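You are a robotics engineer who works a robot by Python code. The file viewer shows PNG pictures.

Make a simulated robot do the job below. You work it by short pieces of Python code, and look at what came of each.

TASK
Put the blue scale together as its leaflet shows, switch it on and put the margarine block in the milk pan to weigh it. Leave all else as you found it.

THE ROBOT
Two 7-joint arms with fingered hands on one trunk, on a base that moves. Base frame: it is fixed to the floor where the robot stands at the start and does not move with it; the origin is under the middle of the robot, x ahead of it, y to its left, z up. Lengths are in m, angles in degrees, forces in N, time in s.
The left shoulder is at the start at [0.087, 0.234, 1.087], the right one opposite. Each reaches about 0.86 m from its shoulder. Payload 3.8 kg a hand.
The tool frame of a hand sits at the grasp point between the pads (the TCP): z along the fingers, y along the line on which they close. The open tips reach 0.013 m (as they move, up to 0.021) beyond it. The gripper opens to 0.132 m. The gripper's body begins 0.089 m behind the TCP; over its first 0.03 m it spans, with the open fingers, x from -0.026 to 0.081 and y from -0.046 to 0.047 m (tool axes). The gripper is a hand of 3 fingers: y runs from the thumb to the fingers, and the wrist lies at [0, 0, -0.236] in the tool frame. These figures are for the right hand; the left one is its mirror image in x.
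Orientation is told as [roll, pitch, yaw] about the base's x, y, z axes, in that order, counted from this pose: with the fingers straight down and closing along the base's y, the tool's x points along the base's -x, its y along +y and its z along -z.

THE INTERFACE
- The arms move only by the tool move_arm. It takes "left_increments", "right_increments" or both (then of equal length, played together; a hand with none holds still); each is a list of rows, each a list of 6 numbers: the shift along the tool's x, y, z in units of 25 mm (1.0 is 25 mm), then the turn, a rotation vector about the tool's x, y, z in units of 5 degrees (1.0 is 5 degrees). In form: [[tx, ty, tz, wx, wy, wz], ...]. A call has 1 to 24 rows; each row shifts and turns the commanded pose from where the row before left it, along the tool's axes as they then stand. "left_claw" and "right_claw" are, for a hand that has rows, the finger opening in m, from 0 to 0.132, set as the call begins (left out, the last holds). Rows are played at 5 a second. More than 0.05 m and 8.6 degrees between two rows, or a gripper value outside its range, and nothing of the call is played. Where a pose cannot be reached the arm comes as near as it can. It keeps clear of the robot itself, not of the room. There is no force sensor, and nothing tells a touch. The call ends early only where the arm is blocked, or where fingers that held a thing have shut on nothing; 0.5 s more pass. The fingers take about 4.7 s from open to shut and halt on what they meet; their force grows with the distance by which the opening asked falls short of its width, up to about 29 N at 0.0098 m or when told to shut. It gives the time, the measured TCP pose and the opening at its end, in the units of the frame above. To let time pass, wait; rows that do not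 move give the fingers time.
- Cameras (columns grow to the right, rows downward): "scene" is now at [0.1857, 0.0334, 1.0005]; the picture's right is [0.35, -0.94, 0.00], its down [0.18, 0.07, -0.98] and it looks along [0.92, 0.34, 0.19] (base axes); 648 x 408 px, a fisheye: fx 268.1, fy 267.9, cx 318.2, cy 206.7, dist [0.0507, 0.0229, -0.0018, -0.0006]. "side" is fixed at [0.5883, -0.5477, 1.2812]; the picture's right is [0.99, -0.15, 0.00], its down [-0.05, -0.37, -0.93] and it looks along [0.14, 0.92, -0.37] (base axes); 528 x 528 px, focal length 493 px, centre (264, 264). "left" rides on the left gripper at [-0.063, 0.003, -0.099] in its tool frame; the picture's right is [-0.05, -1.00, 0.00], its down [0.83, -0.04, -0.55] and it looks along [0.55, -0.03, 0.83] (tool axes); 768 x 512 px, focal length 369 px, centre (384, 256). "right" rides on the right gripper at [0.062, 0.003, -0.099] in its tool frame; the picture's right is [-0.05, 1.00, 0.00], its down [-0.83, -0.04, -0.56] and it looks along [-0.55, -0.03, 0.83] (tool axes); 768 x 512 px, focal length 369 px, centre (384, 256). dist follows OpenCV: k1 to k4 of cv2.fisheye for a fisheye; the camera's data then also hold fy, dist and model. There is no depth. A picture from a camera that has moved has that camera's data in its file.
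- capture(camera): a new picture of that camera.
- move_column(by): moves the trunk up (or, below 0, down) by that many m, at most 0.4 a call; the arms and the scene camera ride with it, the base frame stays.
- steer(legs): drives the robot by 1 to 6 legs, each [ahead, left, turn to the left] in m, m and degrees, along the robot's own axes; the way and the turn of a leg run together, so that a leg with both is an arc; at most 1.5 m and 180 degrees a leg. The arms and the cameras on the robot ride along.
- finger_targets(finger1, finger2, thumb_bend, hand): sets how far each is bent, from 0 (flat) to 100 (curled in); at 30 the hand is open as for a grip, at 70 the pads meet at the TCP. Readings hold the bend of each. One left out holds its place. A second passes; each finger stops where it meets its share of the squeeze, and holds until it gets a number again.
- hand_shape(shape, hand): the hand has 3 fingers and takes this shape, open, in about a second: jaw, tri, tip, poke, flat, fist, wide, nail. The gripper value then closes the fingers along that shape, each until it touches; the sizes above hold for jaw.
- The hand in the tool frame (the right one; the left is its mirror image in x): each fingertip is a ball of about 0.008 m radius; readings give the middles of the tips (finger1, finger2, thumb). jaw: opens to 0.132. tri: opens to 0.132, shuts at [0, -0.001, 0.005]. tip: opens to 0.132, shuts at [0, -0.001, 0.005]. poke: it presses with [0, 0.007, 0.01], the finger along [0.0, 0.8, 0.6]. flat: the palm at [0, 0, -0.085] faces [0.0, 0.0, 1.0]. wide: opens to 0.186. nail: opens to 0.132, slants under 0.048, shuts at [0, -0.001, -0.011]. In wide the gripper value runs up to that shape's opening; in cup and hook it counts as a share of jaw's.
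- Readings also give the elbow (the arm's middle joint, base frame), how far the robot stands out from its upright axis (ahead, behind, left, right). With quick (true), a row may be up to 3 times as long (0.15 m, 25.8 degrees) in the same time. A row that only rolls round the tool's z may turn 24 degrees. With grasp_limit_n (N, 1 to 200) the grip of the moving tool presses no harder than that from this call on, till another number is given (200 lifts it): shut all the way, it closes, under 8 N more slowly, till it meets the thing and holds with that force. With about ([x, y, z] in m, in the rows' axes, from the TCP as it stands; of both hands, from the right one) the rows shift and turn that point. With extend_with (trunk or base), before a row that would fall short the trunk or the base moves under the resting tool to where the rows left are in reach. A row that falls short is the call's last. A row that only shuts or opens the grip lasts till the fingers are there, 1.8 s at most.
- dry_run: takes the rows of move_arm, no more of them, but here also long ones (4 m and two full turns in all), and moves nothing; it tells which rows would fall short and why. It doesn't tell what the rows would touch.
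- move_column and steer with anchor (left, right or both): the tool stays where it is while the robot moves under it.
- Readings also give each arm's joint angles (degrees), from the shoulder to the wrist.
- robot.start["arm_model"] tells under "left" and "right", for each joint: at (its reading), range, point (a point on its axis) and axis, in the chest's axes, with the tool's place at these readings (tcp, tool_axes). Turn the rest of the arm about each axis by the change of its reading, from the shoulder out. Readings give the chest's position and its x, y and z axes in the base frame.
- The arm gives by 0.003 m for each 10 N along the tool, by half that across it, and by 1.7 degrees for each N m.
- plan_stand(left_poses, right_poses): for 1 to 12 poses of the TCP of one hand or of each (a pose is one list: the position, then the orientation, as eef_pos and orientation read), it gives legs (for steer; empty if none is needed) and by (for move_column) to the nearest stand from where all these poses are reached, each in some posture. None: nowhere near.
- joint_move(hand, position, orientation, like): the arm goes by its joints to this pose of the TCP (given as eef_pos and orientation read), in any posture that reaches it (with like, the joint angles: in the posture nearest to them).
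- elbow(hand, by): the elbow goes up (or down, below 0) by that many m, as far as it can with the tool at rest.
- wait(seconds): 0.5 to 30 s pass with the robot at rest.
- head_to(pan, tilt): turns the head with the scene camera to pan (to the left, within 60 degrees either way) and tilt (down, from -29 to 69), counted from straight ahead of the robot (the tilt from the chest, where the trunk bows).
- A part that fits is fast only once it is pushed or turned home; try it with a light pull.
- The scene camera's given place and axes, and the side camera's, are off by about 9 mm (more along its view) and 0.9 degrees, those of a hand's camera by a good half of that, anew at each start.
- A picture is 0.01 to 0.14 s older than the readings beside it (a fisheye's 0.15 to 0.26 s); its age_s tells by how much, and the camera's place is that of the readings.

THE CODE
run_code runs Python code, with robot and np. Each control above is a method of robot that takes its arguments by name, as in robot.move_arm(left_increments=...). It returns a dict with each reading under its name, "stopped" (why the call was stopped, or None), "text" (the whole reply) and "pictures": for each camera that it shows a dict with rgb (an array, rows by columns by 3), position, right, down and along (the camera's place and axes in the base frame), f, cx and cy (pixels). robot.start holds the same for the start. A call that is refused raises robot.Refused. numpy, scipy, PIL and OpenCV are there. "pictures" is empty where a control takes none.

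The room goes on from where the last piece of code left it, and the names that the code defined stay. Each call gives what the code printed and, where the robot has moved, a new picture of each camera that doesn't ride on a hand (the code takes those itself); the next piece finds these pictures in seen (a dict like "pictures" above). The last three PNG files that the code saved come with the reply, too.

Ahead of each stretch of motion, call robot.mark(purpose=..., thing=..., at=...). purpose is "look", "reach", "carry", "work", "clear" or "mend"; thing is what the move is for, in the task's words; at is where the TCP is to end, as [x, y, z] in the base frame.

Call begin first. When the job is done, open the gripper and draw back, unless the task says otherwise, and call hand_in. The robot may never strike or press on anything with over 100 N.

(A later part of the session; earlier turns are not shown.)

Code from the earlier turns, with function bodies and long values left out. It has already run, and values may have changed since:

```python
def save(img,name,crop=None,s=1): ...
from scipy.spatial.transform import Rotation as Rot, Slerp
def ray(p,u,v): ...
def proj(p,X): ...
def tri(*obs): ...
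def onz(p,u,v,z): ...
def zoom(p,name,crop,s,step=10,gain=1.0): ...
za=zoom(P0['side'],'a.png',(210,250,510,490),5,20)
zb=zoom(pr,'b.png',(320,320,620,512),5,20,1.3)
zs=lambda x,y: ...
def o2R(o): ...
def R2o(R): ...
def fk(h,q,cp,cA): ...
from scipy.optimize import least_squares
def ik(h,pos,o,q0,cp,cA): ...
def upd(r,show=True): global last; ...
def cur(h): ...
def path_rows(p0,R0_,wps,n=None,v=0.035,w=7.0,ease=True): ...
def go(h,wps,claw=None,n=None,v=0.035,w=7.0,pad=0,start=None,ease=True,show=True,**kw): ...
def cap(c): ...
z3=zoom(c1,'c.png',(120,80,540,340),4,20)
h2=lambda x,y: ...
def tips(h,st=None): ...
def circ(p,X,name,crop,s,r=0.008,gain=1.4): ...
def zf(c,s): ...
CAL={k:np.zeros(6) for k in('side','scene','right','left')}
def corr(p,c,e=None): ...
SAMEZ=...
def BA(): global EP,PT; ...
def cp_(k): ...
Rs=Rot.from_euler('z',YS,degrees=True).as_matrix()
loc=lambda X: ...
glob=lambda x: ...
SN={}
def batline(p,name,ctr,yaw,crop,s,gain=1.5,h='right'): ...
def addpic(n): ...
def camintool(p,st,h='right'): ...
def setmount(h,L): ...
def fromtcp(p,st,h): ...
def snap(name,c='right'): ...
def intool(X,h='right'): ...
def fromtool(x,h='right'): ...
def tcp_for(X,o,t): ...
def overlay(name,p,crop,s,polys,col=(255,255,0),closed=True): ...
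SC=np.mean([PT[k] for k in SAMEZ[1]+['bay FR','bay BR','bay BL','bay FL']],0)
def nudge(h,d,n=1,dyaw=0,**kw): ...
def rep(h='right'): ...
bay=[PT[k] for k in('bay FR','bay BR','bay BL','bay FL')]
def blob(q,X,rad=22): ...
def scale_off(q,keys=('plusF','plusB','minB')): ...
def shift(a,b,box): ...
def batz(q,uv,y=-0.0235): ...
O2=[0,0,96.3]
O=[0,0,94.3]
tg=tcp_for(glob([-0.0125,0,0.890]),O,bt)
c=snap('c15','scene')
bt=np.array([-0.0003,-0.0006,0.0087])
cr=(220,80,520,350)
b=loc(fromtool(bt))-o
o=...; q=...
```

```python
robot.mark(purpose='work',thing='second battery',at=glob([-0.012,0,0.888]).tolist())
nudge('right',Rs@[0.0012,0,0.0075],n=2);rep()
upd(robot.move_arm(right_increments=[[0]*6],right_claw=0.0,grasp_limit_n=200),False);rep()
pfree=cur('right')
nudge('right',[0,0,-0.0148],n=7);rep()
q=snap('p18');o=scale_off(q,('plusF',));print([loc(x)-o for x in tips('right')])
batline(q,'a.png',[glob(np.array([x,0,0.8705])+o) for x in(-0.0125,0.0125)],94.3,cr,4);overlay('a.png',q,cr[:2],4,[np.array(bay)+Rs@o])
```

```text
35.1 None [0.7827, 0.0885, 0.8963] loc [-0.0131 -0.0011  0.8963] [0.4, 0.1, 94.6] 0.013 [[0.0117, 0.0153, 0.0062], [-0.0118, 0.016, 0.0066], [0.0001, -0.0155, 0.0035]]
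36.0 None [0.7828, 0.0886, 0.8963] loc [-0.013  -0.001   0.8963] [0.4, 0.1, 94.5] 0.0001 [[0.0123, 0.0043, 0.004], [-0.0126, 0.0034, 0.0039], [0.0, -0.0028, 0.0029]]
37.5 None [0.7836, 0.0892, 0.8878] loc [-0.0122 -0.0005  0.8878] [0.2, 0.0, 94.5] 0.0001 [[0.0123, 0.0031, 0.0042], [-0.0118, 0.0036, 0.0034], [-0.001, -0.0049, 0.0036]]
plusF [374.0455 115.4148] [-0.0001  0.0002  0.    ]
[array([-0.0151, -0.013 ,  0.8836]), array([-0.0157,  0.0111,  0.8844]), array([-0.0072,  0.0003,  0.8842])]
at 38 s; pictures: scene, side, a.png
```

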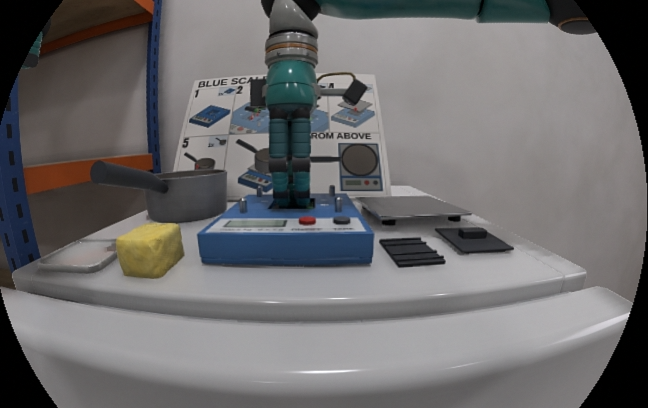

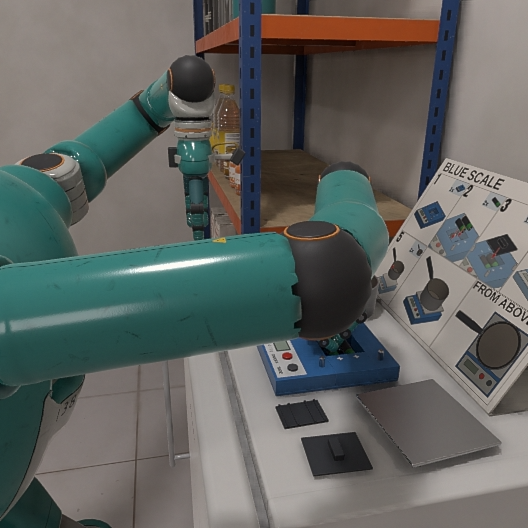

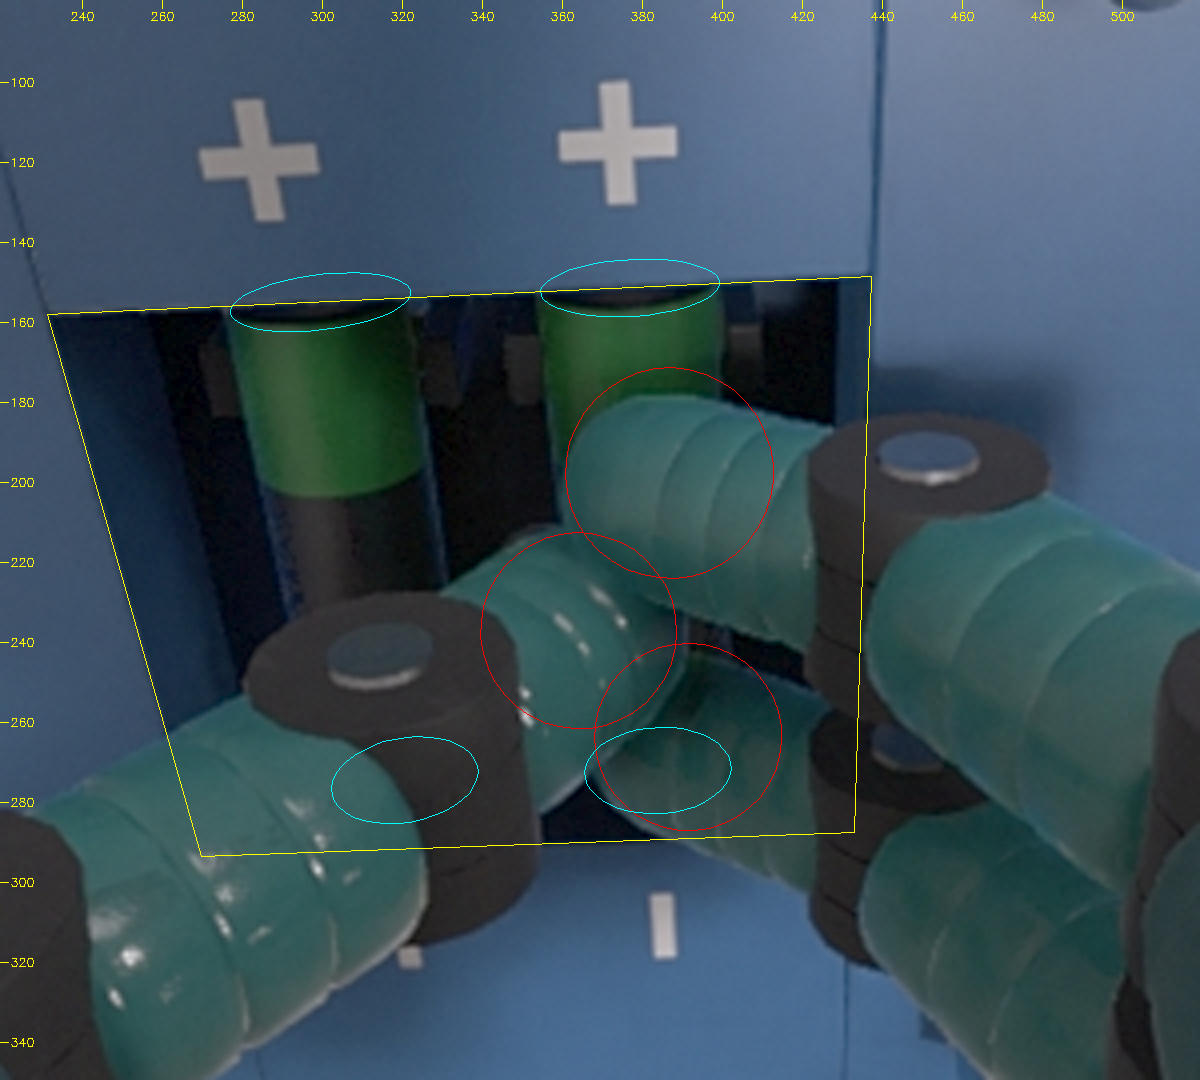

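```python
S=cp_('S0');PR=cp_('pr');C1=cp_('c1')
for a,b,c_ in [((622,1029),(158,347),(1472,606)),((588,939),(288,341),(1378,608))]:
    print(tri((S,*za(*a)),(PR,*zb(*b)),(C1,*z3(*c_))))
print([onz(S,*za(*a),0.8645) for a in [(622,1029),(588,939),(634,935),(670,1024)]])
CV=np.mean([PT[k] for k in SAMEZ[2]],0);print(CV,[PT[k] for k in SAMEZ[2]])
robot.mark(purpose='reach',thing='battery cover',at=[CV[0],CV[1],0.868])
O3=[0,0,91.7]
go('right',[(glob([-0.013,0,0.910]),O),(glob([-0.02,-0.015,0.925]),O),([CV[0]+0.008,CV[1]+0.03,0.922],O3),([CV[0],CV[1],0.905],O3),([CV[0],CV[1],0.890],O3)],claw=0.022,v=0.028,start=(pfree[0]+[0,0,-0.0148],pfree[1]),show=False);rep()
q=snap('p19');c=snap('c19','scene')
save(q['rgb'],'a.png',None,2)
batline(c,'b.png',[glob([x,0,0.8705]) for x in(-0.0125,0.0125)],94.3,(255,180,335,220),14,gain=1.8)
circ(c,tips('right'),'c.png',(400,160,540,280),8)
```

```text
(array([ 0.7307, -0.1209,  0.8647]), [0.0002, 0.0003, 0.0003])
(array([ 0.73  , -0.0915,  0.8648]), [0.0002, 0.0001, 0.0002])
[array([ 0.7305, -0.1207,  0.8645]), array([ 0.7303, -0.0909,  0.8645]), array([ 0.7417, -0.091 ,  0.8645]), array([ 0.7419, -0.1206,  0.8645])]
[ 0.7364 -0.1068  0.8555] [array([ 0.7028, -0.1376,  0.8553]), array([ 0.7005, -0.0774,  0.8553]), array([ 0.7704, -0.0759,  0.8558]), array([ 0.772 , -0.1361,  0.8555])]
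40.1 None [0.7387, -0.1071, 0.8898] loc [-0.0716 -0.1929  0.8898] [-0.1, -0.3, 91.9] 0.0219 [[0.0124, 0.0191, 0.0067], [-0.0129, 0.0185, 0.0045], [0.0002, -0.0201, 0.0042]]
at 40 s; pictures: scene, side, a.png, b.png, c.png
```

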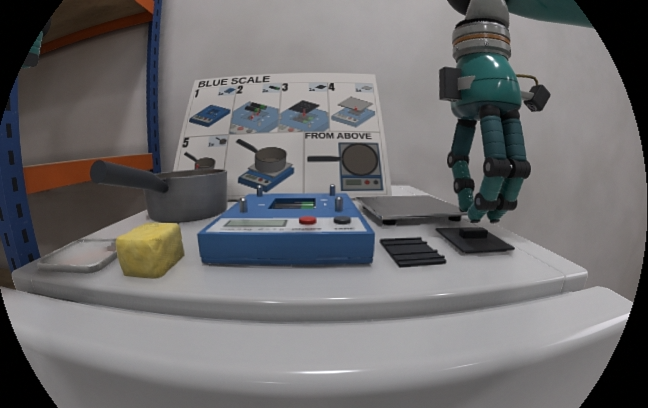

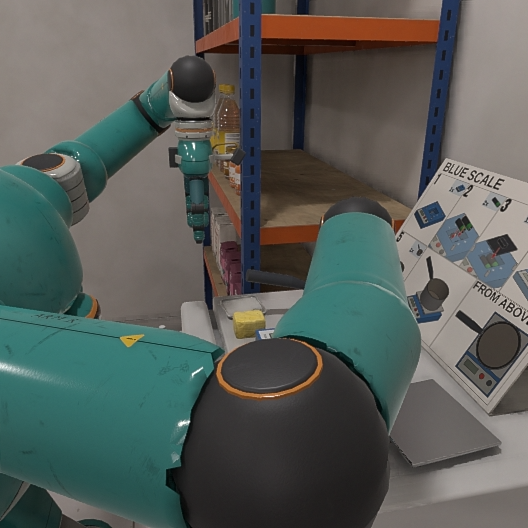

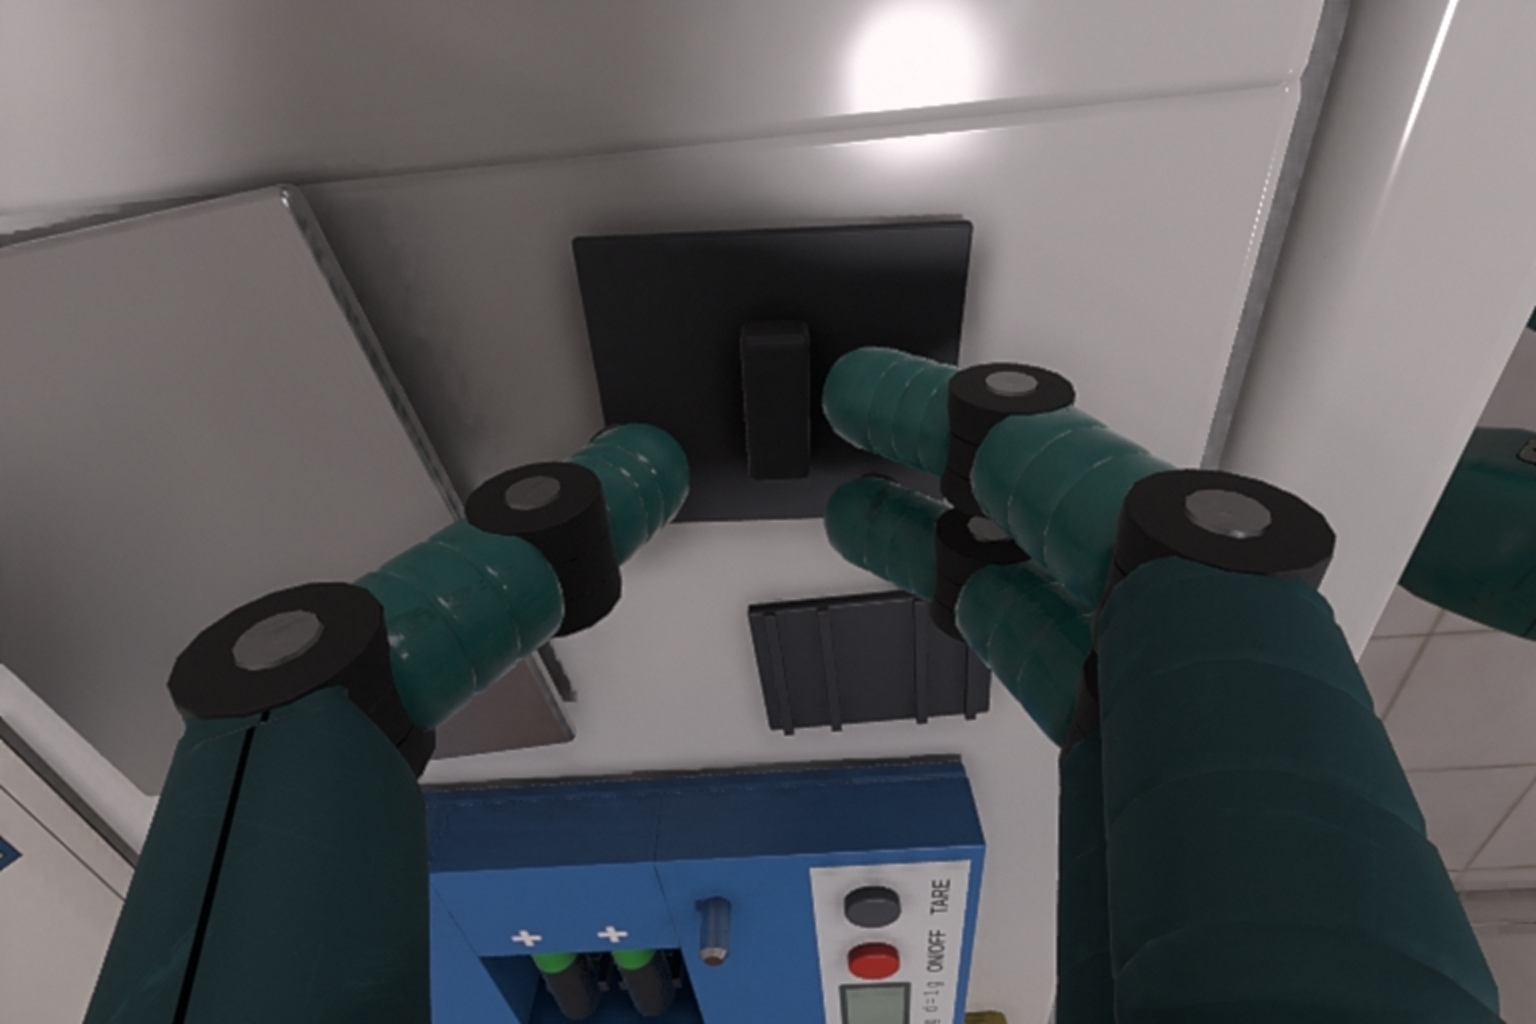

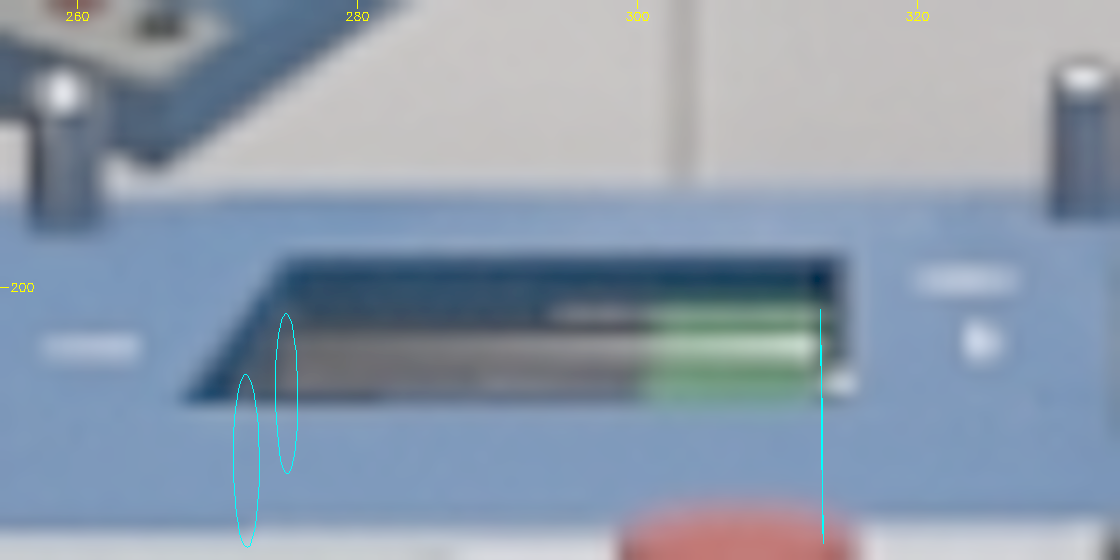

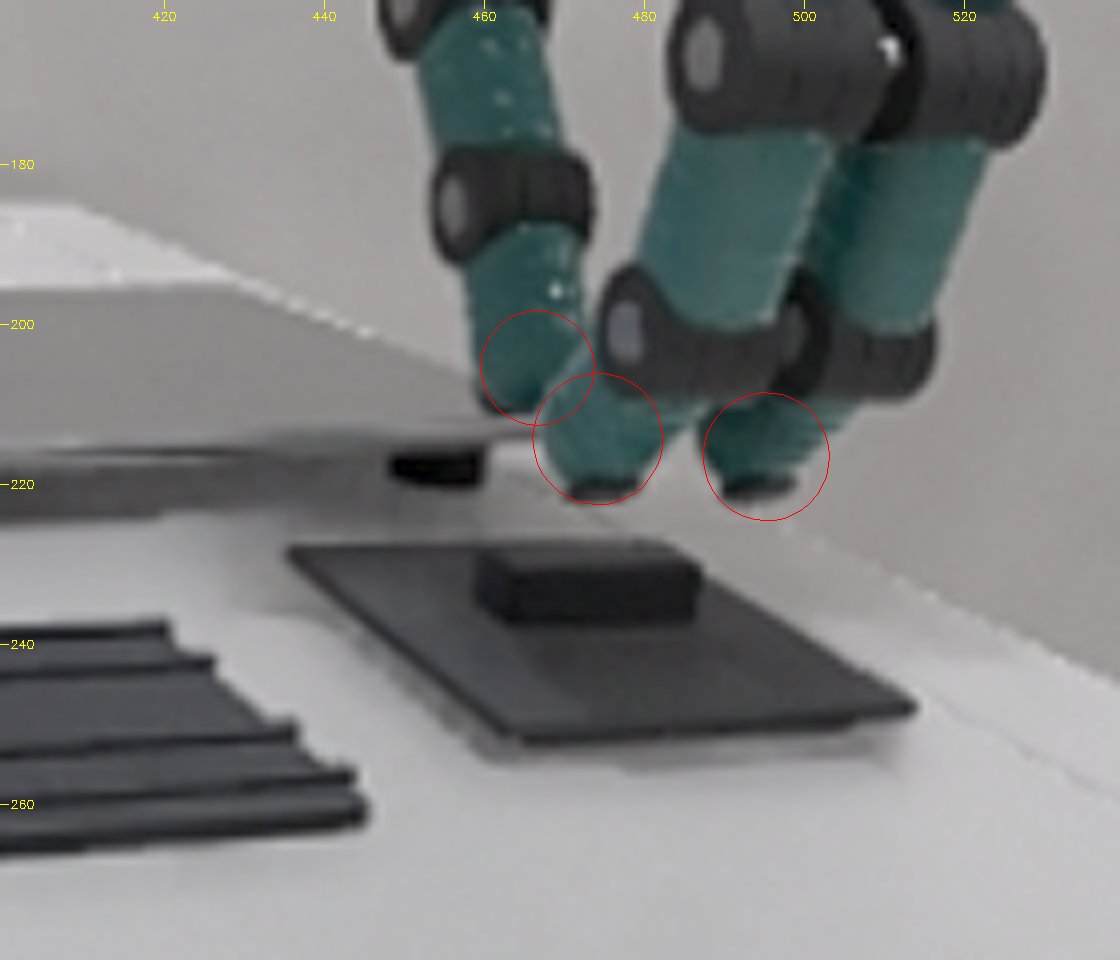

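```python
A=onz(q,*h2(972,222),0.8555);B=onz(q,*h2(572,239),0.8555);print(A,B,A-PT['cover FR'],B-PT['cover BR'],np.degrees(np.arctan2(*(B-A)[[1,0]])))
E=[onz(q,*h2(*u),0.8647) for u in[(741,346),(810,344),(808,478),(749,479)]];print(np.mean(E,0),E)
print(onz(q,*h2(750,519),0.8555))
ctr=np.mean(E,0)
go('right',[([ctr[0]-0.0003,ctr[1],0.880],O3),([ctr[0]-0.0003,ctr[1],0.8675],O3)],claw=0.017,n=5,show=False);rep()
c=snap('c20','scene');circ(c,tips('right'),'b.png',(400,160,540,280),8)
q=snap('p20');circ(q,tips('right'),'a.png',(230,80,530,330),4,gain=2)
```

```text
[ 0.7015 -0.1379  0.8555] [ 0.7712 -0.1361  0.8555] [-0.0013 -0.0002  0.0002] [-0.0007 -0.      0.    ] 1.4240958814774773
[ 0.7356 -0.1059  0.8647] [array([ 0.7418, -0.1196,  0.8647]), array([ 0.7296, -0.1198,  0.8647]), array([ 0.7296, -0.0921,  0.8647]), array([ 0.7413, -0.092 ,  0.8647])]
[ 0.7418 -0.0761  0.8555]
41.3 None [0.7341, -0.1056, 0.8702] loc [-0.0761 -0.191   0.8702] [-0.2, 0.2, 91.4] 0.0163 [[0.0115, 0.0158, 0.0048], [-0.0117, 0.0162, 0.0048], [0.0006, -0.0176, 0.0044]]
at 41 s; pictures: scene, side, b.png, a.png
```

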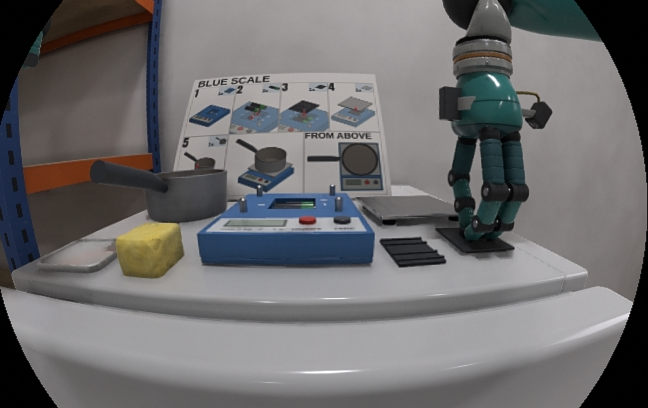

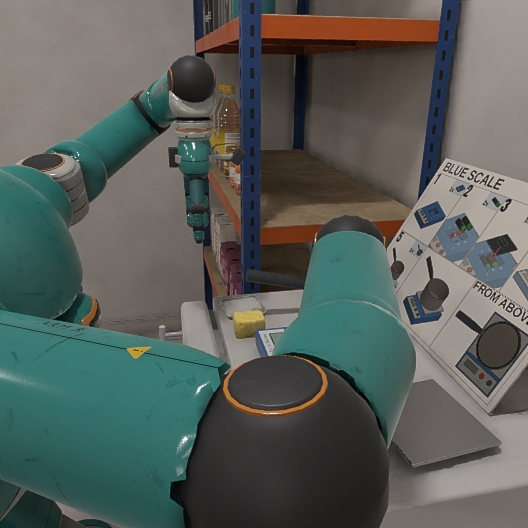

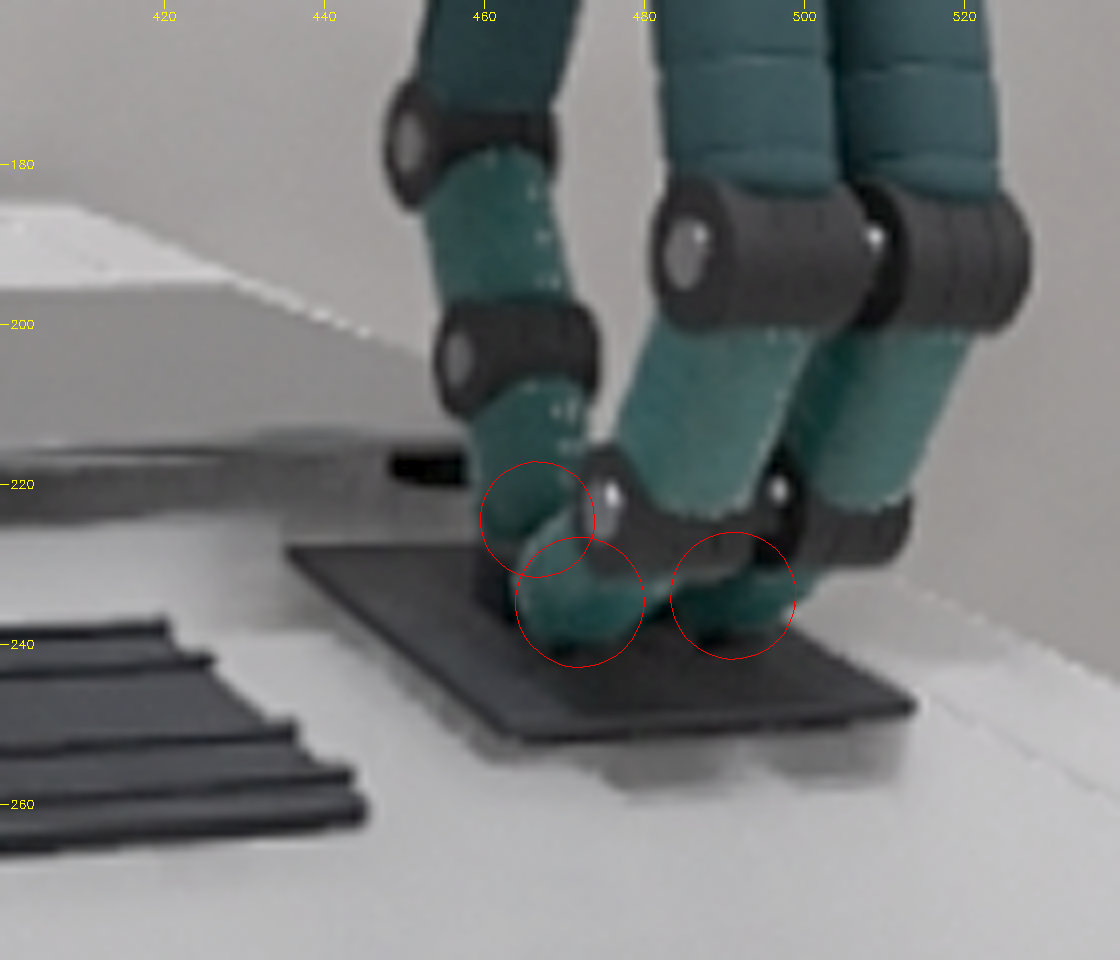

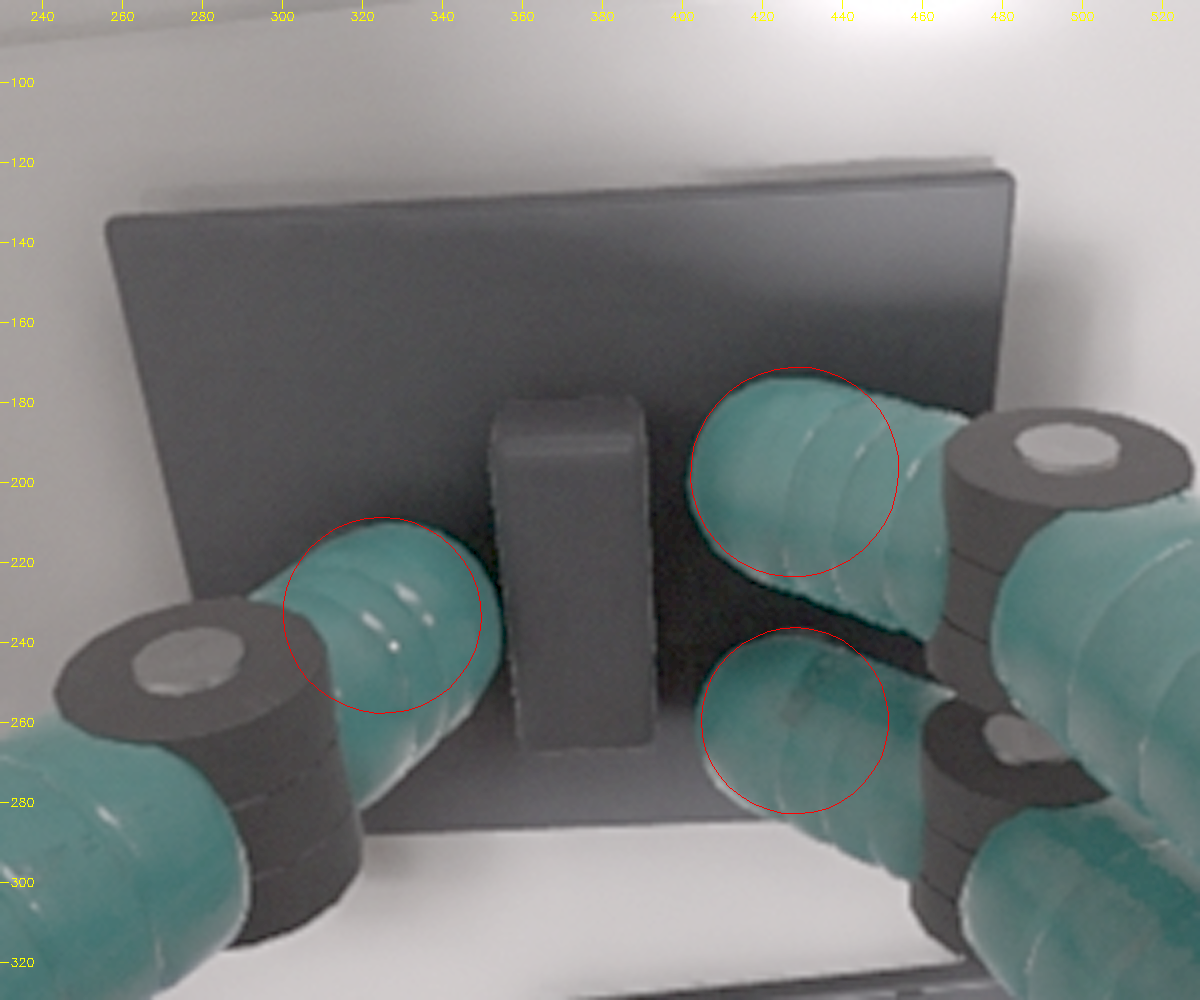

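```python
g=zf((230,80),4)
def posefit(q,obs,yaw=True):
    # obs: (X,uv); returns shift (and yaw about their middle) of the object as seen
    X=np.array([o[0] for o in obs]);U=np.array([o[1] for o in obs]);m=X.mean(0)
    def f(x): return (proj(q,(X-m)@Rot.from_euler('z',x[3] if yaw else 0,degrees=True).as_matrix().T+m+x[:3])-U).ravel()
    s=least_squares(f,np.zeros(4),x_scale=[.001,.001,.001,1]);return s.x,np.abs(s.fun).max()
q19=corr(SN['p19'][0],CAL['right'])
print(posefit(q,[(A,g(1016,171)),(B,g(104,218)),(E[2],g(657,746)),(E[3],g(518,751))]))
print(onz(q,*g(550,825),0.8555))
```

```text
(array([ 0.0001,  0.0007, -0.    ,  0.116 ]), np.float64(0.7910784494670224))
[ 0.74   -0.0757  0.8555]
at 41 s; pictures: none, as the robot has not moved
```

```python
nudge('right',[0.001,0,-0.002],n=1);rep()
upd(robot.move_arm(right_increments=[[0]*6],right_claw=0.0,grasp_limit_n=12),False);rep()
c=snap('c21','scene');circ(c,tips('right'),'b.png',(400,160,540,280),8)
q=snap('p21');circ(q,tips('right'),'a.png',(230,80,530,330),4,gain=2)
```

```text
42.0 None [0.7345, -0.1055, 0.8698] loc [-0.0757 -0.191   0.8698] [-0.1, 0.2, 91.4] 0.0188 [[0.0115, 0.0158, 0.0048], [-0.0117, 0.0162, 0.0048], [0.0006, -0.0176, 0.0044]]
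43.0 None [0.7354, -0.1048, 0.87] loc [-0.0748 -0.1903  0.87  ] [-0.3, 0.1, 91.4] 0.0087 [[0.0124, 0.0114, 0.0046], [-0.0121, 0.0124, 0.0055], [-0.0001, -0.0116, 0.0036]]
at 43 s; pictures: scene, side, b.png, a.png
```

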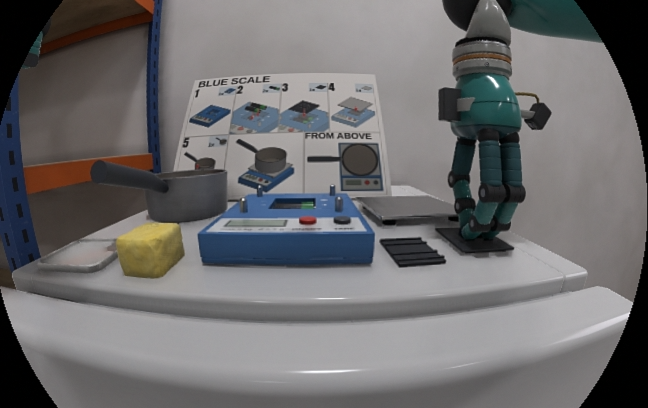

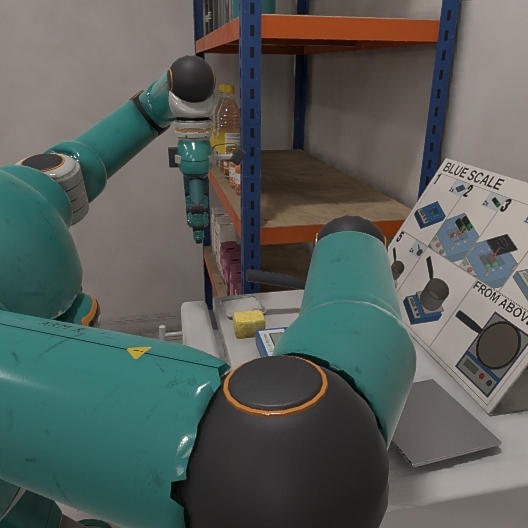

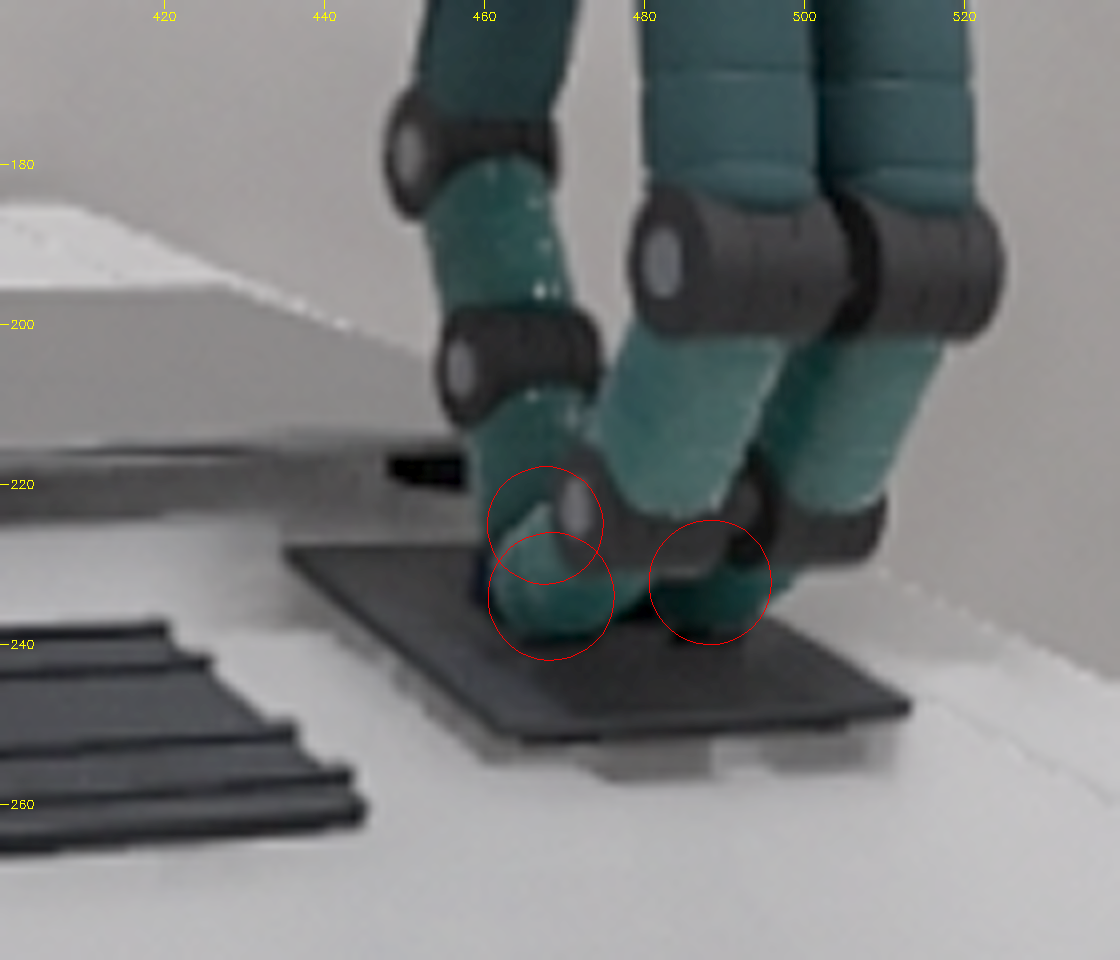

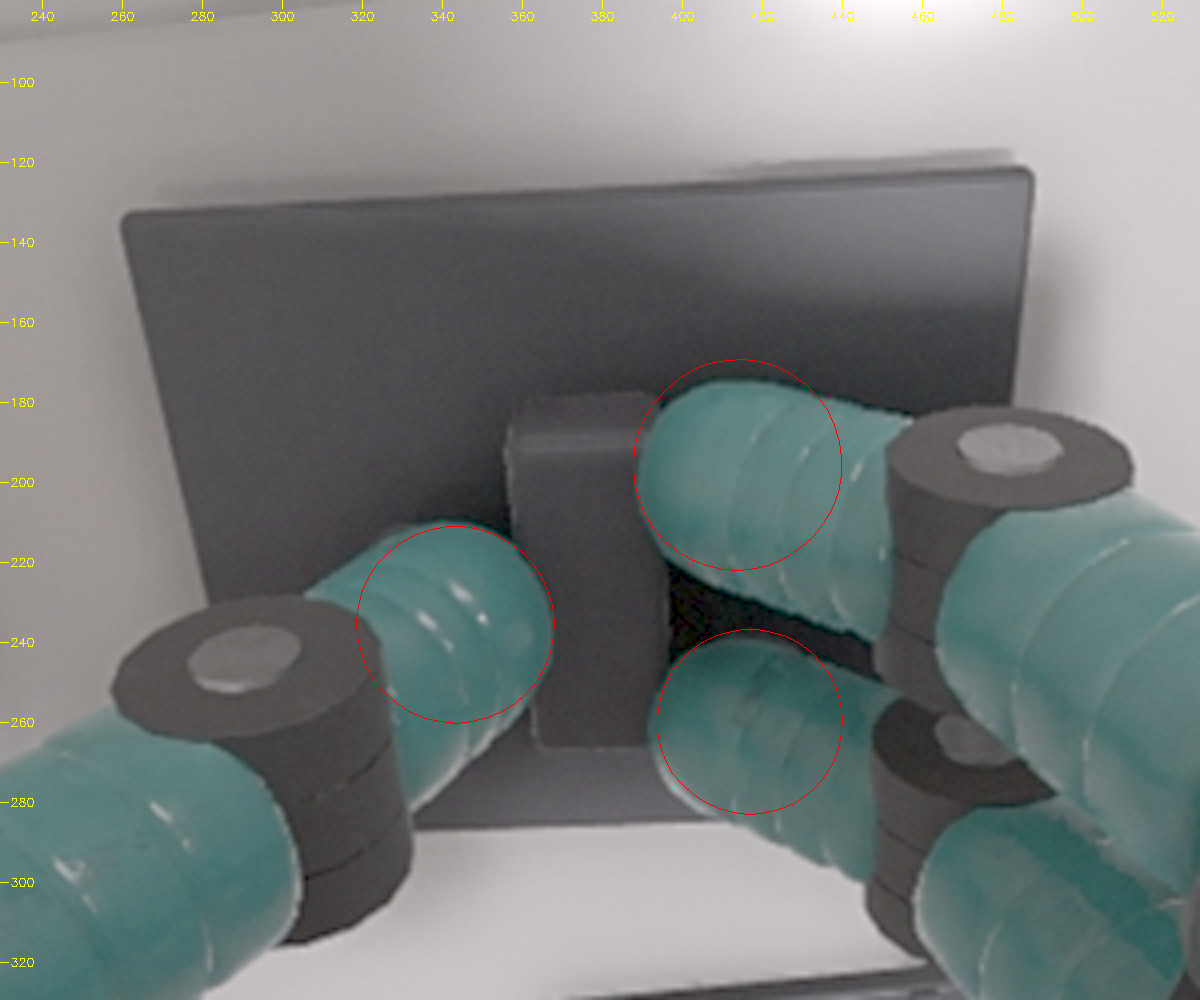

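```python
robot.mark(purpose='carry',thing='battery cover',at=[SC[0],SC[1],0.896])
nudge('right',[0,0,0.018],n=4);rep()
c=snap('c22','scene');circ(c,tips('right'),'b.png',(400,160,540,280),8,gain=2)
q=snap('p22');circ(q,tips('right'),'a.png',(230,80,530,330),4,gain=2)
```

```text
44.1 None [0.7349, -0.1056, 0.8844] loc [-0.0753 -0.1911  0.8844] [-0.1, 0.2, 91.4] 0.0089 [[0.0124, 0.0114, 0.0046], [-0.0121, 0.0124, 0.0055], [-0.0001, -0.0116, 0.0036]]
at 44 s; pictures: scene, side, b.png, a.png
```

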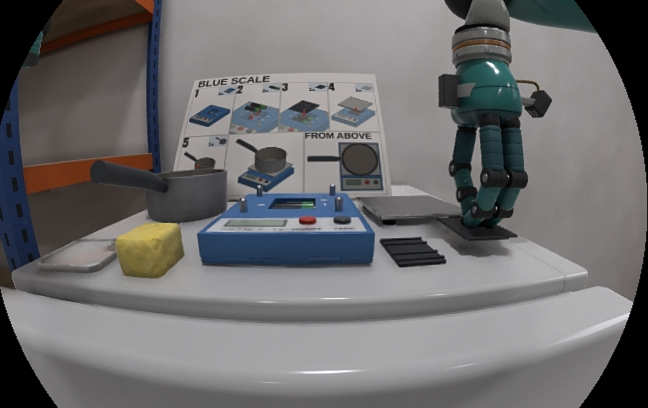

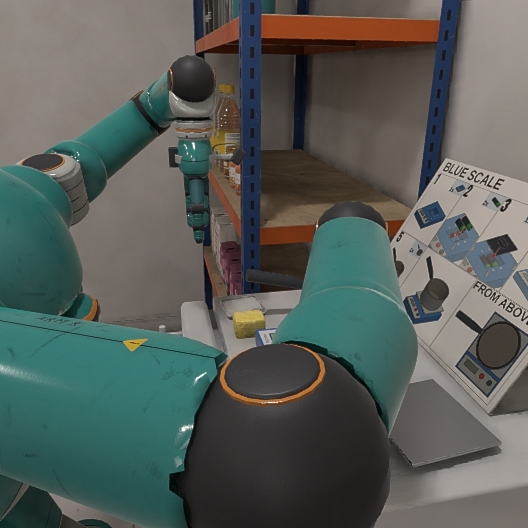

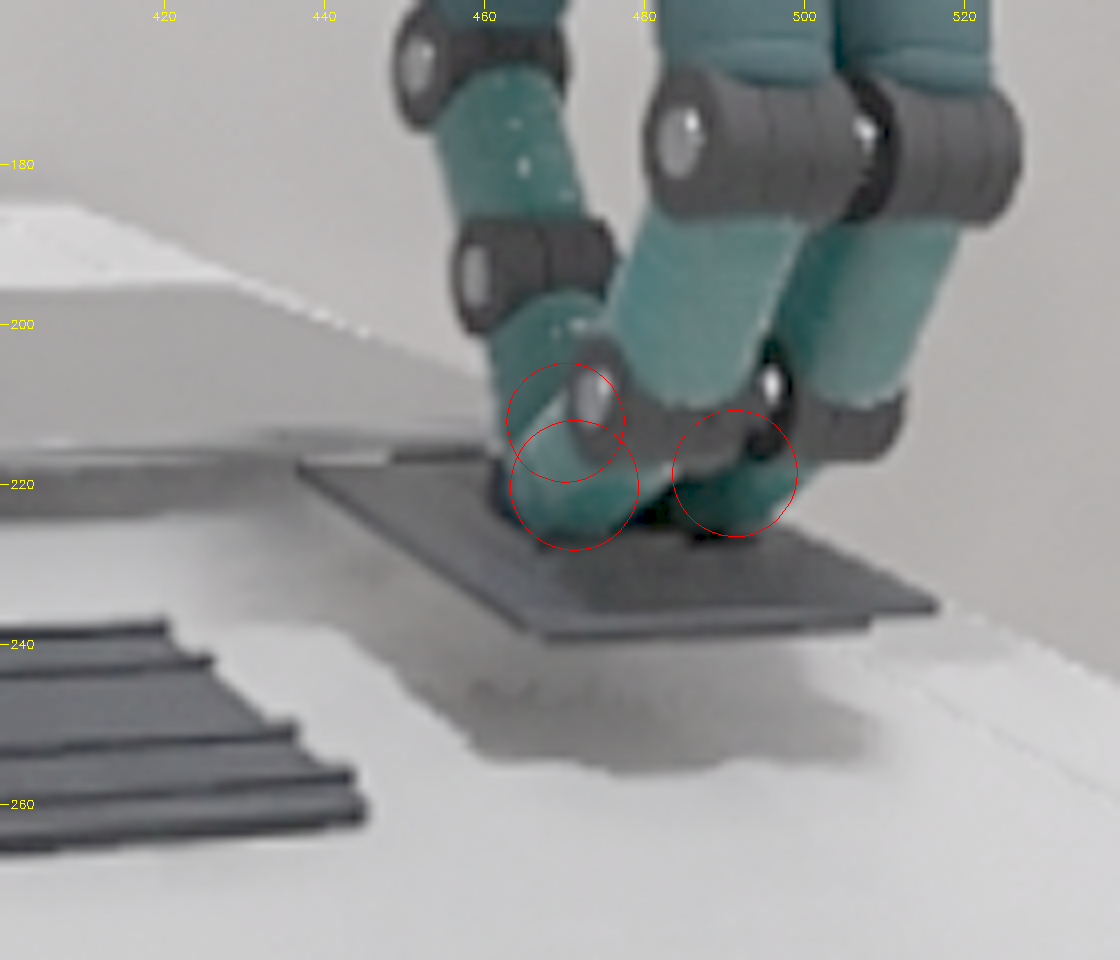

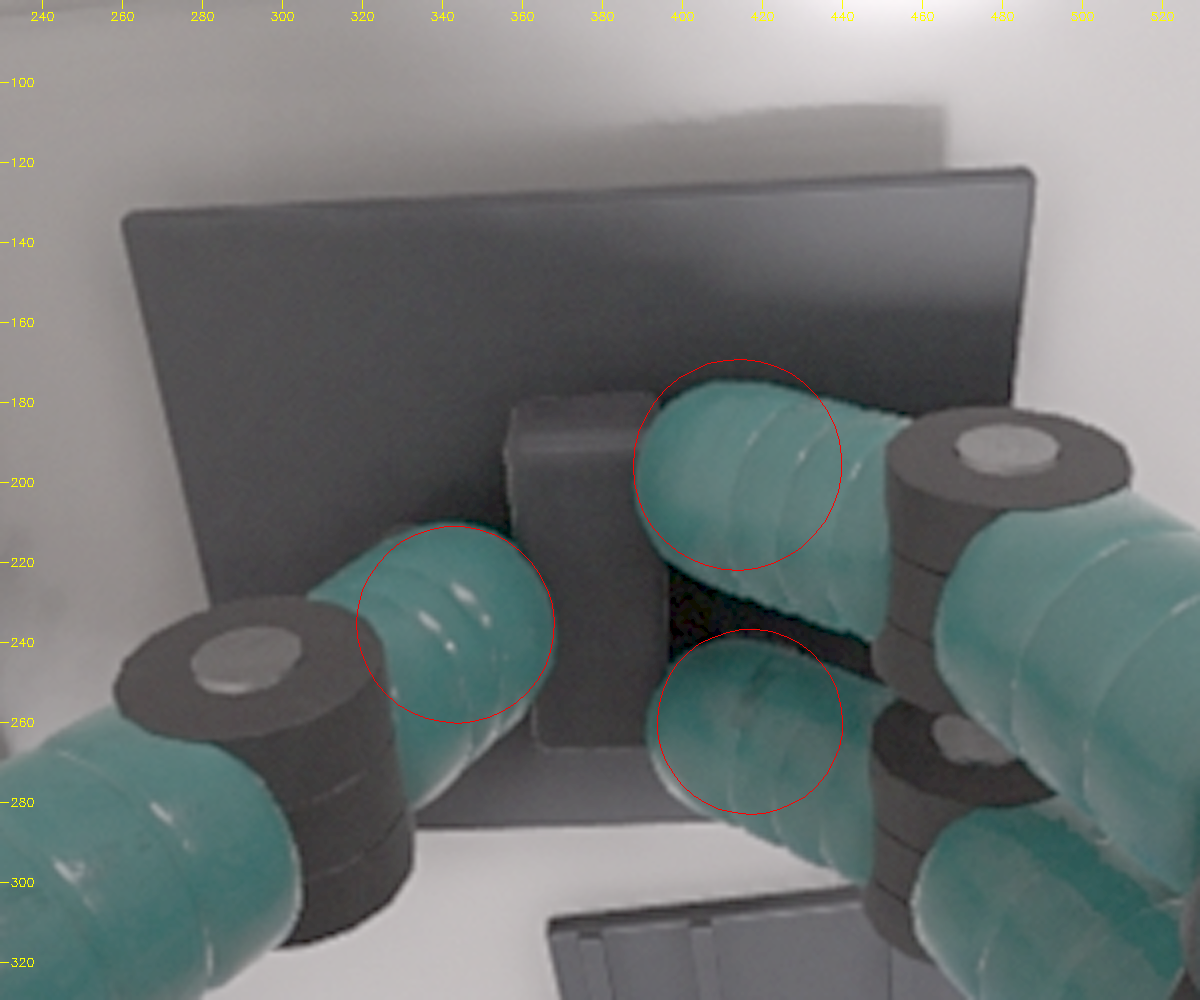

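```python
def ontool(q,uv,zt,h='right'):
    o,d=ray(q,*uv);p,R=cur(h);o=R.T@(o-p);d=R.T@d;return o+d*(zt-o[2])/d[2]
a,b,e=ontool(q,g(1036,176),0.0145),ontool(q,g(120,222),0.0145),ontool(q,g(550,824),0.0145);print(a,b,e)
ct=np.array([((a[0]+b[0])/2+e[0])/2,(a[1]+b[1])/2,0.0145]);print(ct,np.degrees(np.arctan2(a[0]-b[0],a[1]-b[1])))
O=[0,0,94.3]
tg=tcp_for(glob([0,0,0.8895]),O,ct)
go('right',[([0.737,-0.102,0.912],O3),([0.748,-0.06,0.935],[0,0,92.5]),([tg[0]-0.005,tg[1]-0.016,0.935],O),([tg[0],tg[1],0.924],O),(tg,O)],v=0.024,show=False);rep()
q=snap('p23');o=scale_off(q,('plusF','plusB'));print('cover in scale',loc(fromtool(ct))-o)
cr=(230,50,530,350)
circ(q,tips('right'),'a.png',cr,4,gain=1.5);overlay('a.png',q,cr[:2],4,[np.array(bay)+Rs@o])
c=snap('c23','scene');zoom(c,'b.png',(240,150,350,230),9,20,1.6)
```

```text
[0.0304 0.0347 0.0145] [ 0.0304 -0.0351  0.0145] [-0.0296 -0.0066  0.0145]
[ 0.0004 -0.0002  0.0145] -0.014727843259531194
47.2 None [0.7962, 0.0923, 0.905] loc [0.0006 0.0017 0.905 ] [-0.2, 0.0, 94.2] 0.0089 [[0.0124, 0.0114, 0.0046], [-0.0121, 0.0124, 0.0055], [-0.0001, -0.0116, 0.0036]]
plusF [414.5666  94.8396] [0.0001 0.0007 0.    ]
plusB [338.5422  98.9157] [-0.0012  0.0006  0.    ]
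cover in scale [0.0015 0.0006 0.8905]
at 47 s; pictures: scene, side, a.png, b.png
```

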